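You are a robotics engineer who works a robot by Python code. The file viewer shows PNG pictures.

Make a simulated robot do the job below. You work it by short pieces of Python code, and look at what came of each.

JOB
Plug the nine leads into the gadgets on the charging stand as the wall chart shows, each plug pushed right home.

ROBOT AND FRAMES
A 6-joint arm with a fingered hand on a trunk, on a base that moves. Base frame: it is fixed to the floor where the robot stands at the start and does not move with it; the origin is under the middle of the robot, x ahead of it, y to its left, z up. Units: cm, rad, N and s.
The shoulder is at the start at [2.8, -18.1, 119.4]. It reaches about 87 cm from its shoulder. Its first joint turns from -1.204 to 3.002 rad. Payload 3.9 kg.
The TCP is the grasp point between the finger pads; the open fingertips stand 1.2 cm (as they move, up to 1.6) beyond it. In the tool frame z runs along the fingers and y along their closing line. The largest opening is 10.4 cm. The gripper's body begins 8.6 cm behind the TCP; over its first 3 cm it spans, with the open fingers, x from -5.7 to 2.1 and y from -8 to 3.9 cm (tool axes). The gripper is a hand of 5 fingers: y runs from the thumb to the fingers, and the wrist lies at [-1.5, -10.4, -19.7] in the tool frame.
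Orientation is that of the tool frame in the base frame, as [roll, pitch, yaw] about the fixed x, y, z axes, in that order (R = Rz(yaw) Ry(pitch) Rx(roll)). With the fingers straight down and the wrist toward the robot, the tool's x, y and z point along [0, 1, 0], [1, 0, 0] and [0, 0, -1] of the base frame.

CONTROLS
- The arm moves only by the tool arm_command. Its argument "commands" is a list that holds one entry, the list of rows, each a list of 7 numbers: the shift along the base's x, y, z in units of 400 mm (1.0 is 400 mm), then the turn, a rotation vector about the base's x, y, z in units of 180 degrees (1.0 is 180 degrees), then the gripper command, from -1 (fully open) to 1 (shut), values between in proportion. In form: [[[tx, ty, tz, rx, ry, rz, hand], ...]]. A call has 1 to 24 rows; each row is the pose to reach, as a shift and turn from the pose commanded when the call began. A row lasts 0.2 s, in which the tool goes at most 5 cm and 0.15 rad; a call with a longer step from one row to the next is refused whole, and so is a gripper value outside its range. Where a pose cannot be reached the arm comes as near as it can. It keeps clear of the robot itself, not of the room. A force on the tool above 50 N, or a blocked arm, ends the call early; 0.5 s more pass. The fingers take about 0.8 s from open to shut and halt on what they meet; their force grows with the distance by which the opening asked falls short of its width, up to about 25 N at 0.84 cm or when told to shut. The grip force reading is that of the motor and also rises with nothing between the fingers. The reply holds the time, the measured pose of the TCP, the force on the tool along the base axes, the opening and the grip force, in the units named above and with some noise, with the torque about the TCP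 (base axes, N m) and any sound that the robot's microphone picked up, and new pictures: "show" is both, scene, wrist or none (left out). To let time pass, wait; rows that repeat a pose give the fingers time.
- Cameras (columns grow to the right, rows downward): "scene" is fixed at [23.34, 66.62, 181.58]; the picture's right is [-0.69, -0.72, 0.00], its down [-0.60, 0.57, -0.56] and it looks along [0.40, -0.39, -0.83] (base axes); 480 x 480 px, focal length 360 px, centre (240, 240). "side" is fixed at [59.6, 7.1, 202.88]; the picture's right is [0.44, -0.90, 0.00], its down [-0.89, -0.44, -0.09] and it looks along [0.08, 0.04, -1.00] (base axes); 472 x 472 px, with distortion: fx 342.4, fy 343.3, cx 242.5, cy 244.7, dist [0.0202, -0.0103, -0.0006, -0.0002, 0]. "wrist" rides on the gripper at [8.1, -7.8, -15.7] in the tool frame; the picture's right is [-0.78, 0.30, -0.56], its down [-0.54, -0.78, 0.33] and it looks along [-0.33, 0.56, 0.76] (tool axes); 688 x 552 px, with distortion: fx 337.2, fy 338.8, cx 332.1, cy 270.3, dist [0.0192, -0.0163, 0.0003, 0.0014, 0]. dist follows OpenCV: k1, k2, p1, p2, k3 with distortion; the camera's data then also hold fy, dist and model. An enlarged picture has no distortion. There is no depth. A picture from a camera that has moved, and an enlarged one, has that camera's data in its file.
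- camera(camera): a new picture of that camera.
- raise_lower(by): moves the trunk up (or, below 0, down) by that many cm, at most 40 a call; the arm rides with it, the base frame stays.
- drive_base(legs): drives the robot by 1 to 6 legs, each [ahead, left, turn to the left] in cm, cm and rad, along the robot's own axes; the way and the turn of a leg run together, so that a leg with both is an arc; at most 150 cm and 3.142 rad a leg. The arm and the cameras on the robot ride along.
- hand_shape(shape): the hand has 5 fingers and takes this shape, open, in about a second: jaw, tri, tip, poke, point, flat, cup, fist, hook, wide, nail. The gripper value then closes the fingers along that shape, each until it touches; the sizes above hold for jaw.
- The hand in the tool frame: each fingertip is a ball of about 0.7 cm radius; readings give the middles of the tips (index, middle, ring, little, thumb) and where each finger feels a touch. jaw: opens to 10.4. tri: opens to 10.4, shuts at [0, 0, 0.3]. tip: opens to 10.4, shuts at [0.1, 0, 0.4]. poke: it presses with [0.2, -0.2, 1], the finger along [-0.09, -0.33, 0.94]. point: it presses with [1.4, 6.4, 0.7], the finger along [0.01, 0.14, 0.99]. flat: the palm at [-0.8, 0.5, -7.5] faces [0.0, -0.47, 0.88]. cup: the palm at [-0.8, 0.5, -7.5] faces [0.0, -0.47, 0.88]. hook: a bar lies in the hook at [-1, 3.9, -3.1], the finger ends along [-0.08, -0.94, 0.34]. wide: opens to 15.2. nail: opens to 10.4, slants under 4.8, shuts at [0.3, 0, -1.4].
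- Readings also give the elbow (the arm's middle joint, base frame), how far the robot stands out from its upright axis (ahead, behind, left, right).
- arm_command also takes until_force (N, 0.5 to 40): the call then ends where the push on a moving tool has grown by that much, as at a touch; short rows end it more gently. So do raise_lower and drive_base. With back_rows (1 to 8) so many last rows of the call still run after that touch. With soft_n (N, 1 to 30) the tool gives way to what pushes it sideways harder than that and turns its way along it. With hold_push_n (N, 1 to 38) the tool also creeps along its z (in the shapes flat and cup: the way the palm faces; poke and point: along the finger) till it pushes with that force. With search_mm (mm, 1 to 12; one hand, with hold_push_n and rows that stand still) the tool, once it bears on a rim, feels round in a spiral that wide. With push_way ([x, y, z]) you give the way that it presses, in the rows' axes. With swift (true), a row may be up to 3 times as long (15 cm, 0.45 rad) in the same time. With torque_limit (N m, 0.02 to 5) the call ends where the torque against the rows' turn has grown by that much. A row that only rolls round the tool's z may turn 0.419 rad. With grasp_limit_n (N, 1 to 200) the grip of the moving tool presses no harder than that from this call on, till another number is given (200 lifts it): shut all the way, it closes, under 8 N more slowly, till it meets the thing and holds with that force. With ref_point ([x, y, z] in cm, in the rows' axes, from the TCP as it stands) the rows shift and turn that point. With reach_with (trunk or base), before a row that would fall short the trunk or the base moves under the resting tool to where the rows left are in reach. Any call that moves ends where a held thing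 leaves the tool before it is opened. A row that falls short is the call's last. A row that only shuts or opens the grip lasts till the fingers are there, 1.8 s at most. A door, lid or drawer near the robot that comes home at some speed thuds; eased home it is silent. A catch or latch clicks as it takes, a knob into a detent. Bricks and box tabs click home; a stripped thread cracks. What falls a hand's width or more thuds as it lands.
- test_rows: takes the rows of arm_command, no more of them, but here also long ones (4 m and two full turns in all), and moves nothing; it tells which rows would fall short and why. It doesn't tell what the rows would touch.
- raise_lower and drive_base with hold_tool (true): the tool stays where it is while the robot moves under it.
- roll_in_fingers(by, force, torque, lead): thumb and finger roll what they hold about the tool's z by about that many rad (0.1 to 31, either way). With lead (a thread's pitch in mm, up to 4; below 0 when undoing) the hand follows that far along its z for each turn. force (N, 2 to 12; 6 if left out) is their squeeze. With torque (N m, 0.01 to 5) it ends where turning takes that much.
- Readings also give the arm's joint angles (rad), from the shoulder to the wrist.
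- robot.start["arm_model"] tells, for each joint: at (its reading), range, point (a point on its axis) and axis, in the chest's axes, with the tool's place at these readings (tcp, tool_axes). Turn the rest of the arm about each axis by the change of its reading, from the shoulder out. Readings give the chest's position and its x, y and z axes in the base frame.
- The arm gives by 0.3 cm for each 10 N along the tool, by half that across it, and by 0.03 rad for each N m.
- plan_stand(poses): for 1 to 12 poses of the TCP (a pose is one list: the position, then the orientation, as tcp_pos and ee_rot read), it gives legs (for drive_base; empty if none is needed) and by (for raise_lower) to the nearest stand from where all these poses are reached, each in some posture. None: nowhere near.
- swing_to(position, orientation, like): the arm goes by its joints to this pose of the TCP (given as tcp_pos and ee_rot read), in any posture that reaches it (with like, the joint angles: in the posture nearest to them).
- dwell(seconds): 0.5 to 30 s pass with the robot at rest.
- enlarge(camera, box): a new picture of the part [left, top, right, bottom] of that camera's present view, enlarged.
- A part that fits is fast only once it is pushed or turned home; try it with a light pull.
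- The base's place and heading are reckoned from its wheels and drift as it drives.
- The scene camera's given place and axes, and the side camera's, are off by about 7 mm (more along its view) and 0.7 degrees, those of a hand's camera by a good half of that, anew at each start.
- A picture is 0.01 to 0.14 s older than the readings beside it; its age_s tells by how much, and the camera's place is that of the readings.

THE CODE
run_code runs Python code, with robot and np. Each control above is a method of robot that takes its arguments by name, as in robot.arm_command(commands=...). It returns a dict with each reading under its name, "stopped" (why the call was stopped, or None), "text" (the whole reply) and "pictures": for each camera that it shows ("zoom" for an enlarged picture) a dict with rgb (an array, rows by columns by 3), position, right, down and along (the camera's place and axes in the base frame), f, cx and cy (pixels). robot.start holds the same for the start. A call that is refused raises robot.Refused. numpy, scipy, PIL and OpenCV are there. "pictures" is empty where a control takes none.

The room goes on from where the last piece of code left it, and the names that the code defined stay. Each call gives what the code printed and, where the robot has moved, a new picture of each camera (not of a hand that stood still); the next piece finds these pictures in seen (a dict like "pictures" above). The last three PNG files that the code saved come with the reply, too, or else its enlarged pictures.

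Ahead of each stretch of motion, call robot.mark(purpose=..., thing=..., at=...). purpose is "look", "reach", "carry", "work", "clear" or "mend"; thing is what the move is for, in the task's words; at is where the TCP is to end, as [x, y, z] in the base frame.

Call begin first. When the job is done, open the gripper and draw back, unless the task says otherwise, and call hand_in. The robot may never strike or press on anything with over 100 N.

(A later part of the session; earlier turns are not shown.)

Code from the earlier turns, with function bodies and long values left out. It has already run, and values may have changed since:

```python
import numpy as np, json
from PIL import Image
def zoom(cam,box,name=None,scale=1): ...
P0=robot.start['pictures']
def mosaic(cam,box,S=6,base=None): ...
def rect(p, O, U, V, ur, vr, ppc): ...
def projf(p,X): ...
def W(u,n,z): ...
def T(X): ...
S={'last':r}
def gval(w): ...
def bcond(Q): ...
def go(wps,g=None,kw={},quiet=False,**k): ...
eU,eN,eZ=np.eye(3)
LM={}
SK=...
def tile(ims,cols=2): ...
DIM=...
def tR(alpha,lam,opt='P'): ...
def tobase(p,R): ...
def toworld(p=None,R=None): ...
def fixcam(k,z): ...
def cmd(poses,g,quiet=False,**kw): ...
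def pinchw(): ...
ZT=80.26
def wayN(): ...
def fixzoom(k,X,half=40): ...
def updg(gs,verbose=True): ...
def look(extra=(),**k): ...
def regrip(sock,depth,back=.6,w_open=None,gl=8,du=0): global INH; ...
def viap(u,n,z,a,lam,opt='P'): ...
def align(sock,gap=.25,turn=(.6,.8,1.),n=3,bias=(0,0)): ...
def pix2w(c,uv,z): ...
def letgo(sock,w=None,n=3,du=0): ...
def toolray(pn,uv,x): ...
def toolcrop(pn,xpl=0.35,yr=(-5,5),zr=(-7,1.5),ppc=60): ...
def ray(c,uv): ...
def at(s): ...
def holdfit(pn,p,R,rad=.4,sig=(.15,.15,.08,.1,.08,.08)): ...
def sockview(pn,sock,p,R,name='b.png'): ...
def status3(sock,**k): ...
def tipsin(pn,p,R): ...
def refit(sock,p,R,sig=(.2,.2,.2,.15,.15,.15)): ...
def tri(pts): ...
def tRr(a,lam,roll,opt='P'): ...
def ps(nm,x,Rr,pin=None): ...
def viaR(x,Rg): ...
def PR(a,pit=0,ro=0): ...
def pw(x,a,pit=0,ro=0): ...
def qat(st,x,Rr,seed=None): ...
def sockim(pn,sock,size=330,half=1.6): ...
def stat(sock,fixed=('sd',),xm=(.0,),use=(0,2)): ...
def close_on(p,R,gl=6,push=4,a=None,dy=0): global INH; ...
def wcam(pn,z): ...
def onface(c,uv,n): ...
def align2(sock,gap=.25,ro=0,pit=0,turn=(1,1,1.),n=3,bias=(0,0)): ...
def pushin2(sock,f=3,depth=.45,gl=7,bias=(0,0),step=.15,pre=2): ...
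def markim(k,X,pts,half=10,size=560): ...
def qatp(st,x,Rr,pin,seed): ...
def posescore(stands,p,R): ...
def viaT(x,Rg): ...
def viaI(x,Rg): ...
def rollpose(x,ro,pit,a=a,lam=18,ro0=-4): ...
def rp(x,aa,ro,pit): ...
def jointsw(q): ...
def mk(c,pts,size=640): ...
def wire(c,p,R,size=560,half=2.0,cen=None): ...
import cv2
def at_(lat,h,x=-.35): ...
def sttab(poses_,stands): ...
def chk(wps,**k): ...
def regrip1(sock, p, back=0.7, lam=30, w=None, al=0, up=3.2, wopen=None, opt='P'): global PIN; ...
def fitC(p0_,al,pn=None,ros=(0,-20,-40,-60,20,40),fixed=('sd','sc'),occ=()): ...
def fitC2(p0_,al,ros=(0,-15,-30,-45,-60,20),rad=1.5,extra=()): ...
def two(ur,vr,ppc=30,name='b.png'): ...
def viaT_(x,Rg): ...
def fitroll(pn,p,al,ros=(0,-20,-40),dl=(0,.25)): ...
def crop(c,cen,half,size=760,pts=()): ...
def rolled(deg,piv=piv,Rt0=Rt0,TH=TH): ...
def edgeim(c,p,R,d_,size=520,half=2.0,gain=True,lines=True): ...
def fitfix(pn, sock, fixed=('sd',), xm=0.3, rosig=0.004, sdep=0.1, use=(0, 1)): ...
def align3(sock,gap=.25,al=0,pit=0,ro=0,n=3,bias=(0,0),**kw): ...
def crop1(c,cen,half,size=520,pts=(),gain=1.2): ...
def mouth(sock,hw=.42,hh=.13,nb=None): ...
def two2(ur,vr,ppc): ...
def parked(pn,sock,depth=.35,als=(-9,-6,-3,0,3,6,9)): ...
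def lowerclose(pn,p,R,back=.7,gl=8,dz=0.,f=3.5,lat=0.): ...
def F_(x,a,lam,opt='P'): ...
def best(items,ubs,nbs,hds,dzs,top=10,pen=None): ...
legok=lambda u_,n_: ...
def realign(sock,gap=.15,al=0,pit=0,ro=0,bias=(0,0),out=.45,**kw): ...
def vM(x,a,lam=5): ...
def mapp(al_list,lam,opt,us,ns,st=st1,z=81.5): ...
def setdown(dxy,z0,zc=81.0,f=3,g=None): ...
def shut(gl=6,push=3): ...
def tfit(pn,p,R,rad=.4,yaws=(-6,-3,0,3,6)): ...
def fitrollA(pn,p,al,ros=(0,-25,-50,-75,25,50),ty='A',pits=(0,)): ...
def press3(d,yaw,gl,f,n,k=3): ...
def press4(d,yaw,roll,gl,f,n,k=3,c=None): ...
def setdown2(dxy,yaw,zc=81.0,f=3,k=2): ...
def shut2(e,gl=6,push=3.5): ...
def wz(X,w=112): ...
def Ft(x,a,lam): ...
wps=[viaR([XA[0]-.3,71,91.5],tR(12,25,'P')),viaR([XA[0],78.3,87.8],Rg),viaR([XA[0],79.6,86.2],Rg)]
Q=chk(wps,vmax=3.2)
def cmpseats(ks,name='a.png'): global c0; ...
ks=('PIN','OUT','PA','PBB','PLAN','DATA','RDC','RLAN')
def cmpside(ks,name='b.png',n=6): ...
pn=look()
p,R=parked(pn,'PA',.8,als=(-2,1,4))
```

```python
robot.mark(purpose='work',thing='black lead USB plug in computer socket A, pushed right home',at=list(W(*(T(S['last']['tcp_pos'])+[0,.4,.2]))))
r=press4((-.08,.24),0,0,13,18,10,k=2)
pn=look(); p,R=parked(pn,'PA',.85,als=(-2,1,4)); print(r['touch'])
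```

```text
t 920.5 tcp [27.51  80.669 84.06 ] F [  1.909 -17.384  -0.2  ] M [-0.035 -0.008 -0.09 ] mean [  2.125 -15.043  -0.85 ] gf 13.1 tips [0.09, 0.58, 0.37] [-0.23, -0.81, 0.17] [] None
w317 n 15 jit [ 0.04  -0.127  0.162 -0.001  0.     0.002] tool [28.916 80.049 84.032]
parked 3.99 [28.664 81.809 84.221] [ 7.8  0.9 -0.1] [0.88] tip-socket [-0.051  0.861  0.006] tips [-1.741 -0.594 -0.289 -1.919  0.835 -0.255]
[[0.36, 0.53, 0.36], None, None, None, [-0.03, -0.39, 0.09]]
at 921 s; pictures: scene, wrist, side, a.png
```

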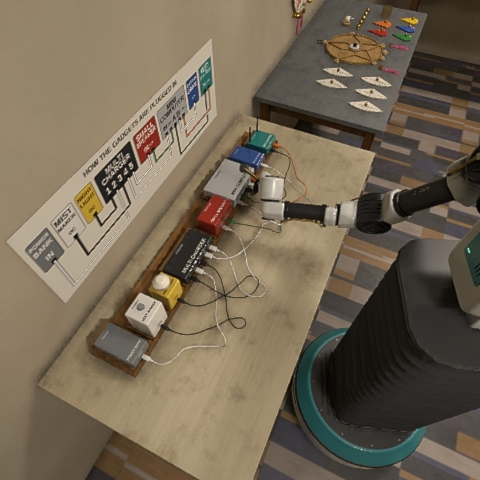

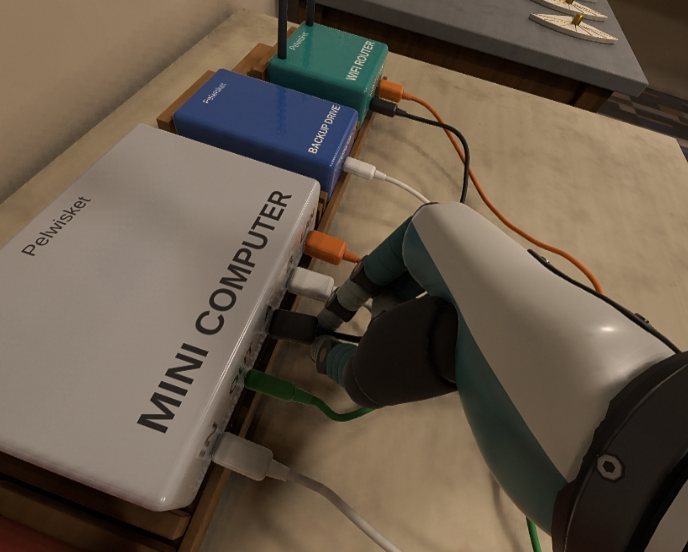

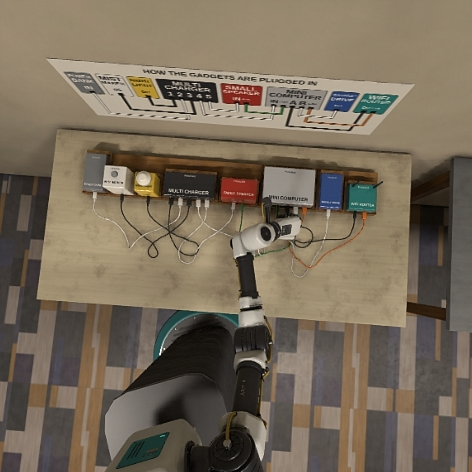

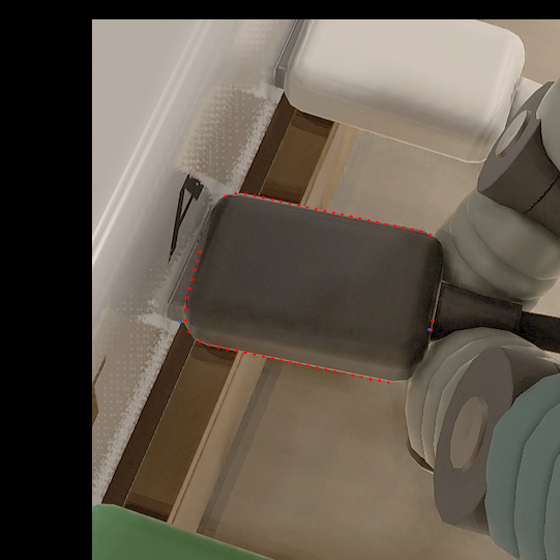

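```python
r=press4((-.42,0),-3,0,13,15,7,k=4)
pn=look(); p,R=parked(pn,'PA',.87,als=(-2,1,4)); print(r['touch'])
```

```text
t 922.2 tcp [27.038 80.724 83.97 ] F [  1.87  -15.008  -1.5  ] M [-0.015 -0.037 -0.14 ] mean [  2.514 -14.872  -0.71 ] gf 13.1 tips [0.1, 0.63, 0.38] [-0.27, -0.68, 0.16] [] None
w318 n 13 jit [-0.006 -0.02   0.024 -0.     0.     0.001] tool [28.491 80.045 84.057]
parked 3.71 [28.536 81.879 84.117] [3.9 3.5 0.7] [0.91] tip-socket [-0.029  0.943  0.002] tips [-1.78  -0.465 -0.074 -2.038  0.889 -0.055]
[[0.45, 0.47, 0.45], None, None, None, [-0.01, -0.29, 0.13]]
at 922 s; pictures: scene, wrist, side, a.png
```

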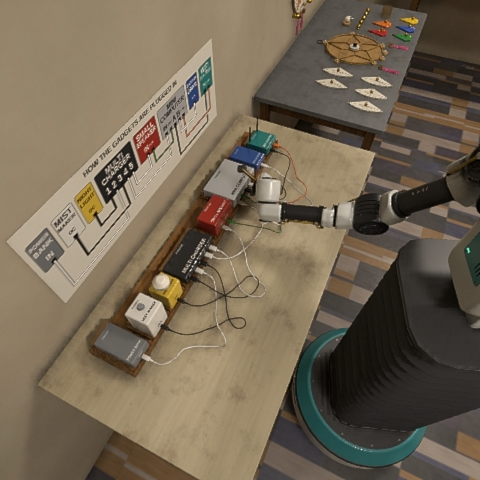

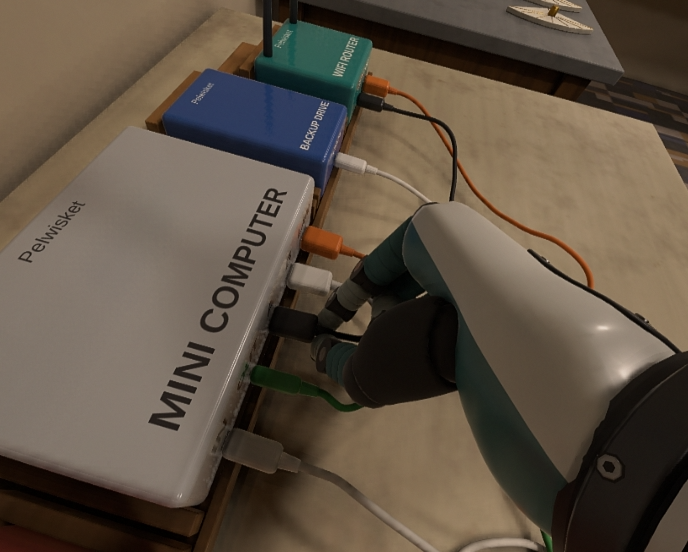

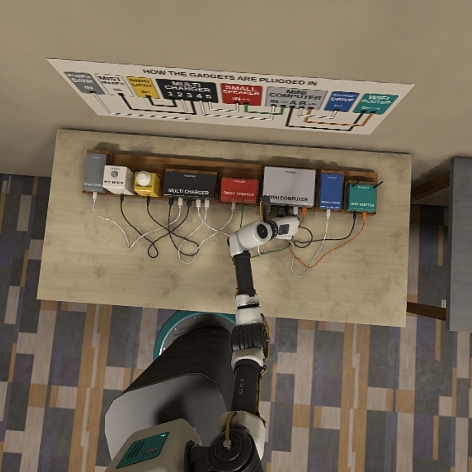

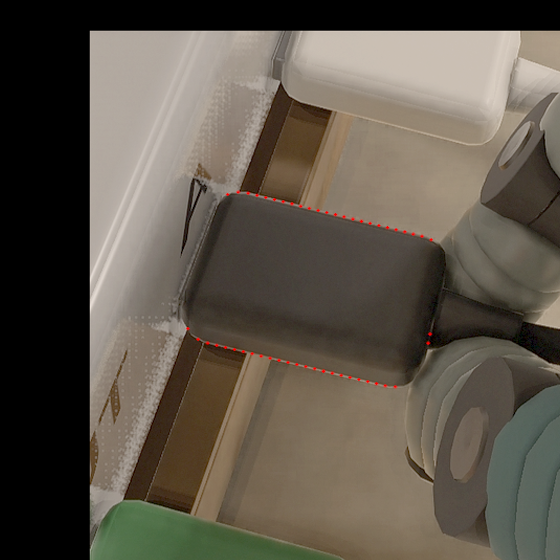

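```python
x0=pinchw(); pw_,Rw=toworld(); back=viaR([27,63,95],tR(25,22,'P'))
robot.mark(purpose='clear',thing='plug in computer socket A',at=list(back[0]))
r=cmd([tobase(pw_+[.05*i/3,-d_,0],Rw) for i,d_ in enumerate((.05,.2,.4),1)],gval(1.2))
x0=pinchw()
wps=[viaR(x0+[0,-.15,2.2],Rw),viaR([28,75,90.5],tR(5,26,'P')),back]
Q=chk(wps,vmax=3.5)
assert bcond(Q).max()<-.08 and Q[:,3].min()>.5
r=go(wps,-1.0,gwin=(.4,1),vmax=3.5)
updg(['PB','MIST','NIGHT','CH','SP','PC','DR','RO'])
pn=look(); cmpseats(ks); cmpside(('PB','SIN','PIN','DATA','MIST','NIGHT','RDC','AUX','OUT','PLAN','RLAN','PA','PBB','C1','C2','C3','C4','C5'),n=9)
```

```text
t 925.3 tcp [26.978 80.984 84.24 ] F [ 0.17  -0.389 -0.1  ] w 1.14 gf 0.0 q [ 0.449  0.258  0.979 -0.555 -1.267  2.176] stop None
    ['touch: [[0.09, 1.0, 0.51], -, -, -, -]', "joints allow a turn about the tool's z of: [1.222, -1.571]"]
rows 7 err 0.0001 margin 0.36 min|j6| 1.25 maxstep 0.26 end [-0.224  0.566  2.149 -0.138 -1.609  1.809]
cond [-0.31 -0.33 -0.4  -0.43 -0.39 -0.32 -0.25 -0.22] q2min 0.26 body 0.42
every row is in reach
fingertips at the last pose, as now bent (base frame): [[69.9, -1.9, 94.7], [66.7, -2.6, 99.3], [65.2, -3.8, 99.4], [64.3, -4.6, 99.5], [67.8, 0.0, 94.9]]
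t 927.9 tcp [26.025 63.611 95.05 ] F [-0.377  0.684  0.6  ] w 9.17 gf 0.1 q [-0.222  0.564  2.161 -0.143 -1.62   1.808] stop None
    ["joints allow a turn about the tool's z of: [0.524, -0.524]"]
PB shift [-0.025 -0.05 ] turn -0.38 deg 3
MIST shift [-0.059 -0.108] turn 0.03 deg 3
NIGHT shift [-0.058 -0.114] turn 0.02 deg 2
CH shift [-0.082 -0.032] turn 0.20 deg 4
SP shift [ 0.095 -0.095] turn 0.06 deg 3
PC shift [0.007 0.108] turn -0.01 deg 4
DR shift [-0.087 -0.106] turn -0.01 deg 3
RO shift [ 0.086 -0.091] turn -0.07 deg 3
w319 n 20 jit [-0.036 -0.055 -0.037 -0.001  0.001  0.   ] tool [27.07  63.05  95.073]
at 959 s; pictures: scene, wrist, side, a.png, b.png
```

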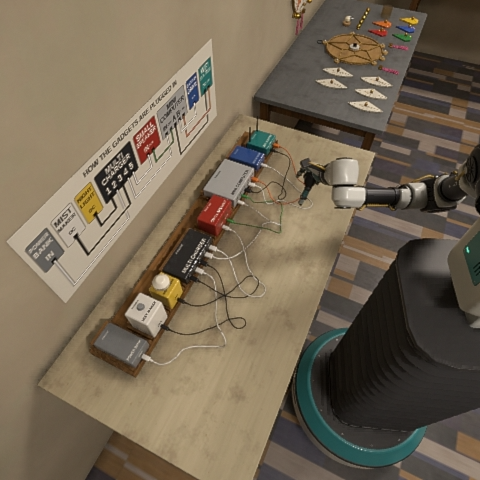

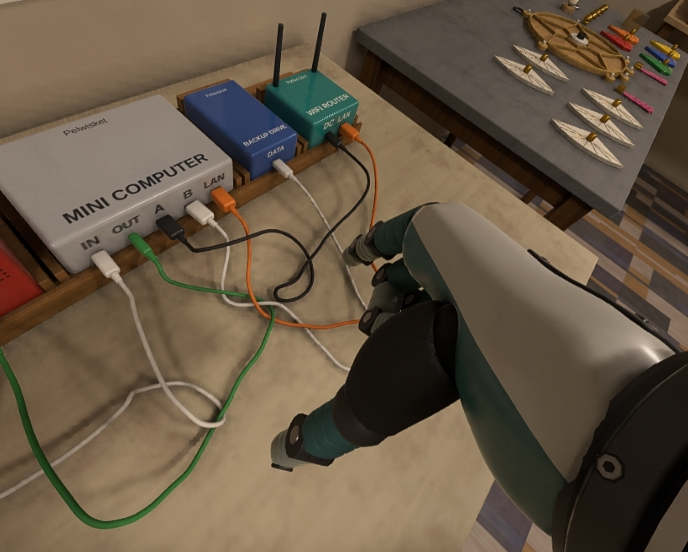

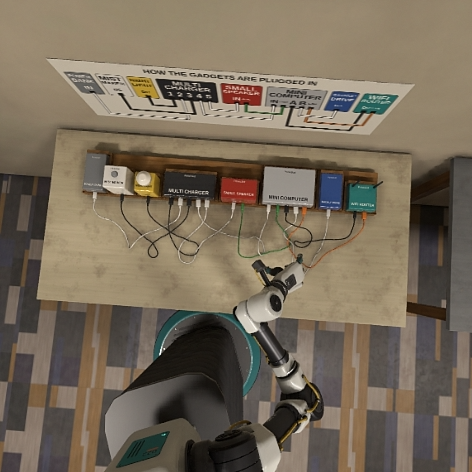

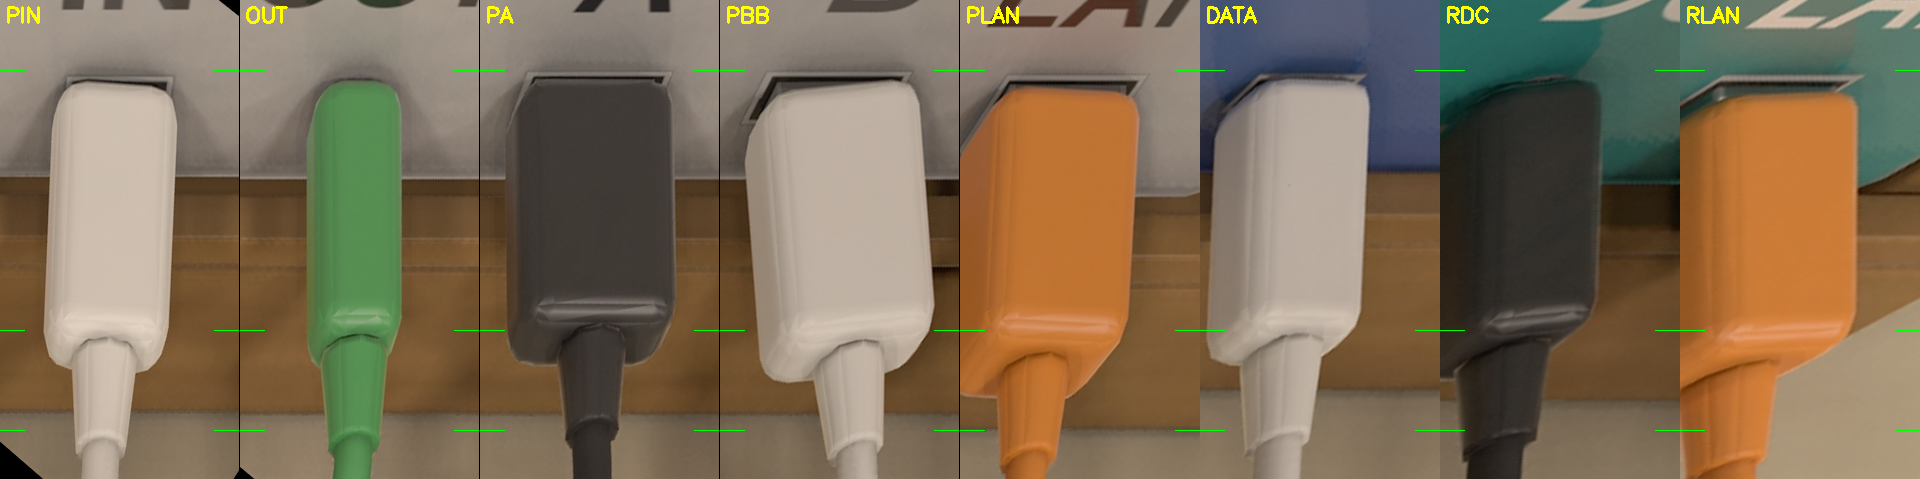

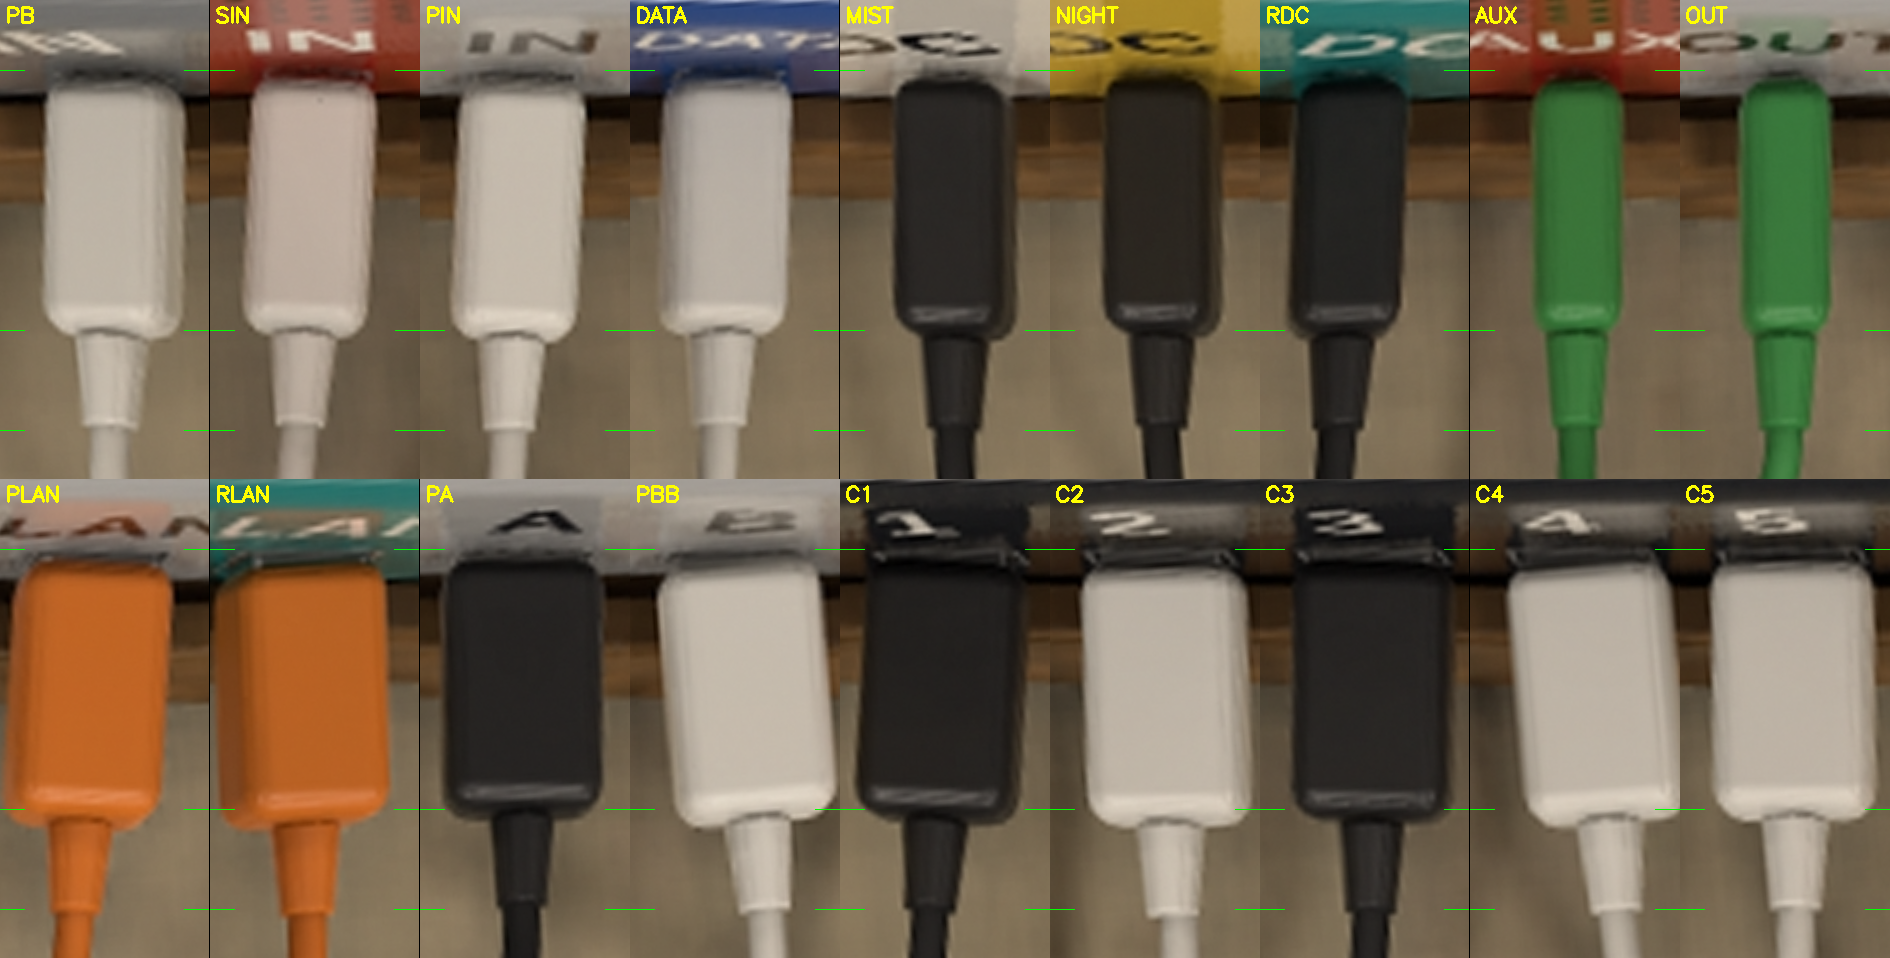

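```python
a=zoom('side',[40,50,240,140])['rgb']; b=zoom('side',[220,60,420,150])['rgb']
print(a.shape,b.shape)
m_=mosaic('side',[40,50,420,145],S=5); Image.fromarray(m_['rgb']).save('a.png')
ur,vr=(-50,64),(100,48); bb=projf(fixcam('sd',P0['side']),np.array([[u_,n_,81] for u_ in ur for n_ in vr])); bx=[max(0,int(bb[:,0].min())),max(0,int(bb[:,1].min())),int(bb[:,0].max())+1,int(bb[:,1].max())+1]
Image.fromarray(rect(fixcam('sd',mosaic('side',bx,S=6)),[0,0,ZT+.2],eU,eN,ur,vr,17)).save('b.png')
Image.fromarray(tile([P0['scene']['rgb'],robot.camera(camera='scene')['pictures']['scene']['rgb']],2)).save('c.png')
```

```text
(472, 472, 3) (472, 472, 3)
at 980 s; pictures: a.png, b.png, c.png
```

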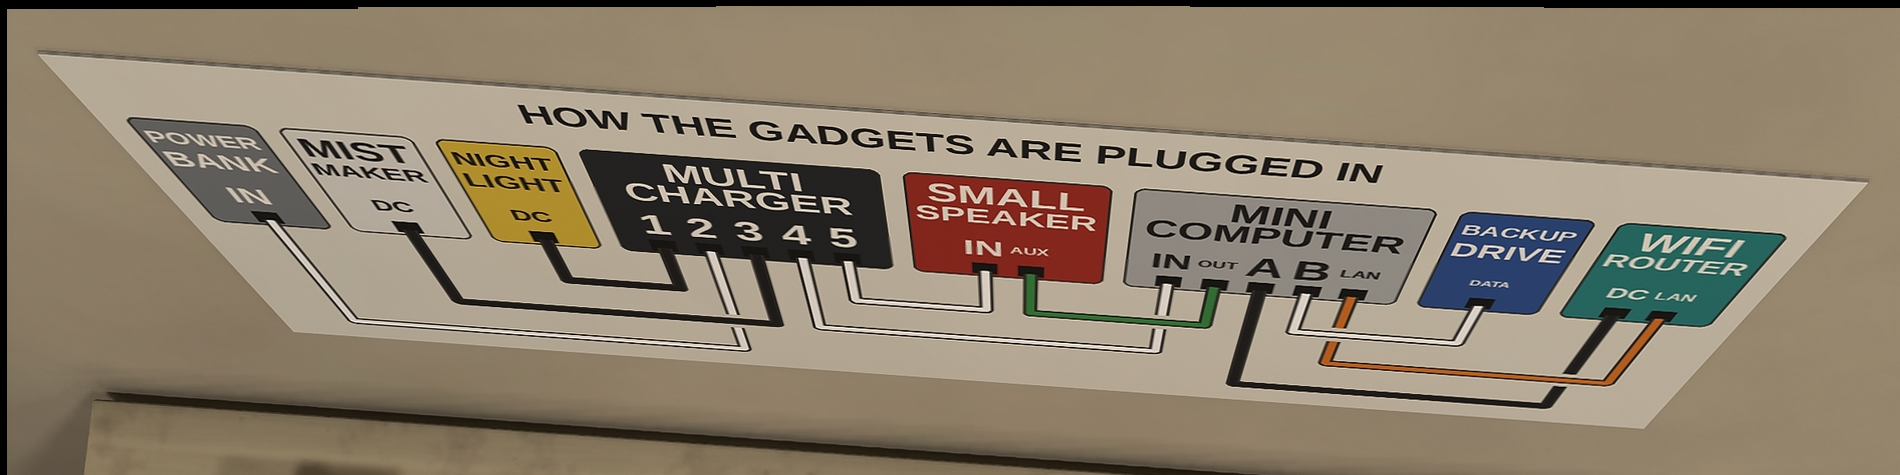

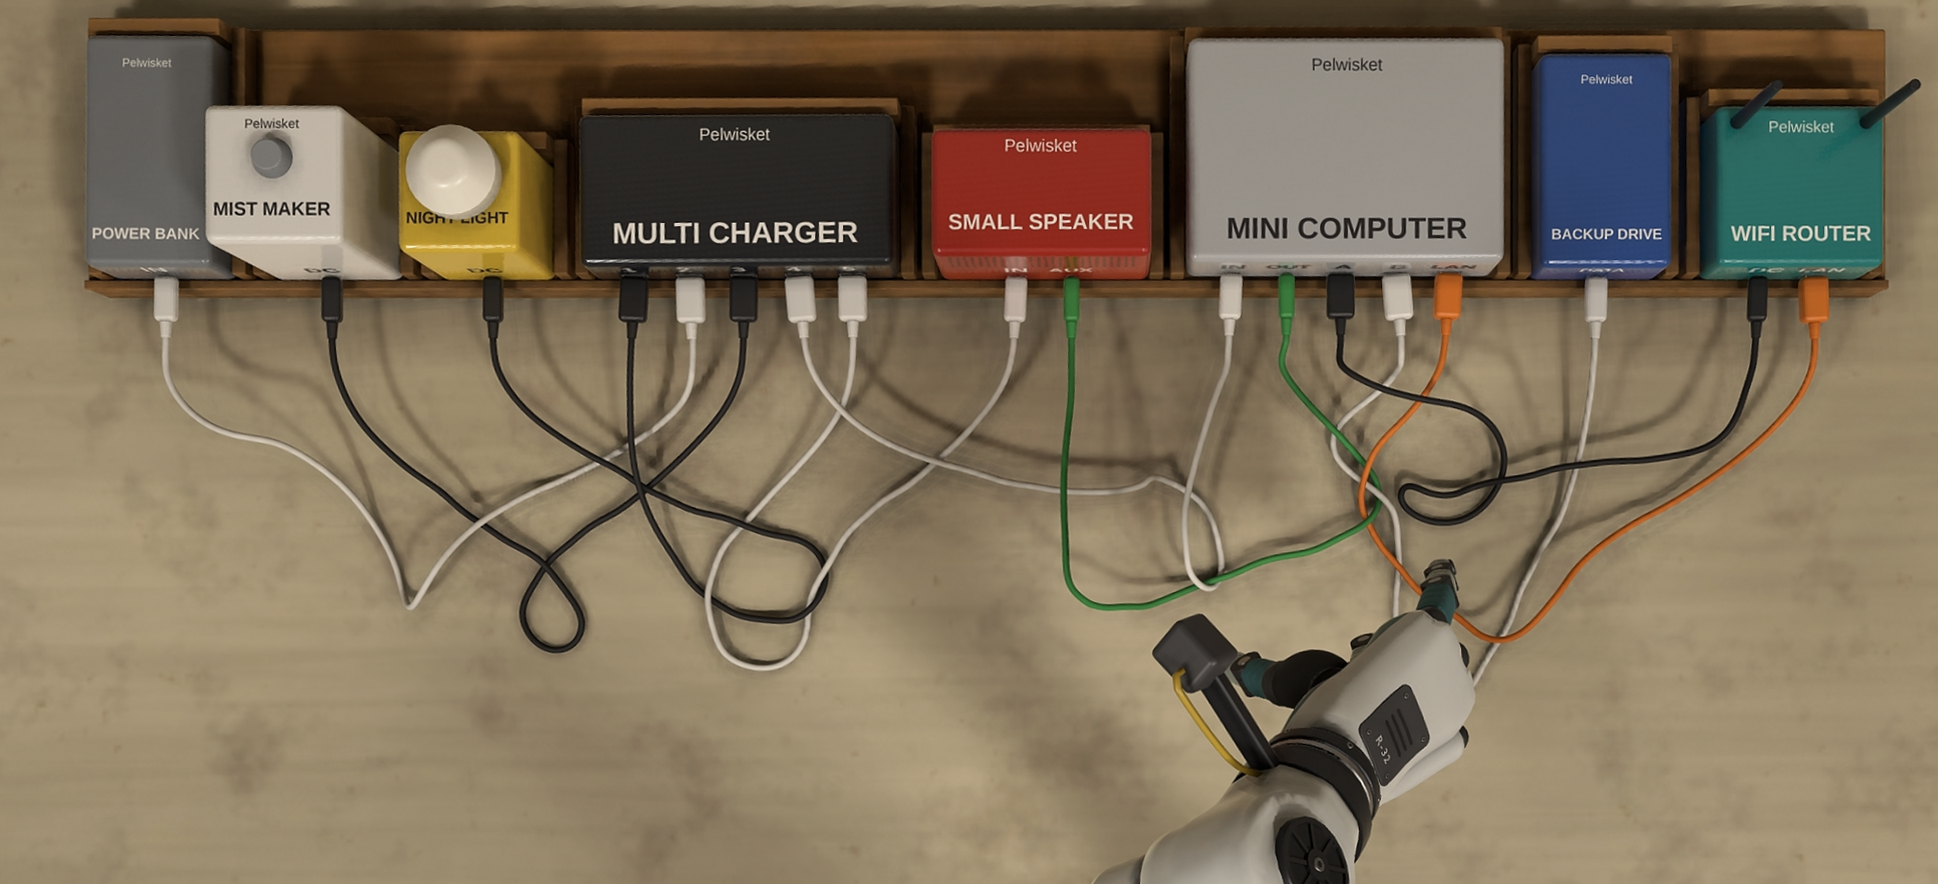

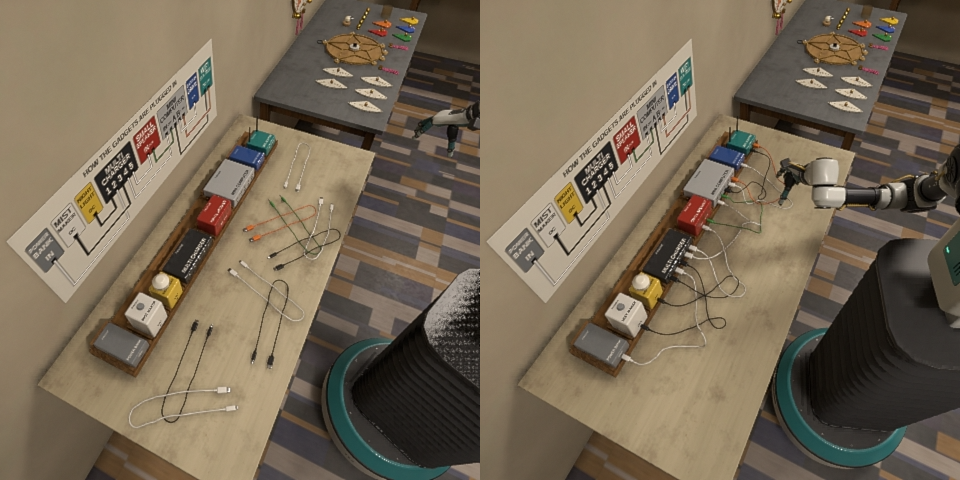

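Request:
hand_in()

```text
Handed in.
```

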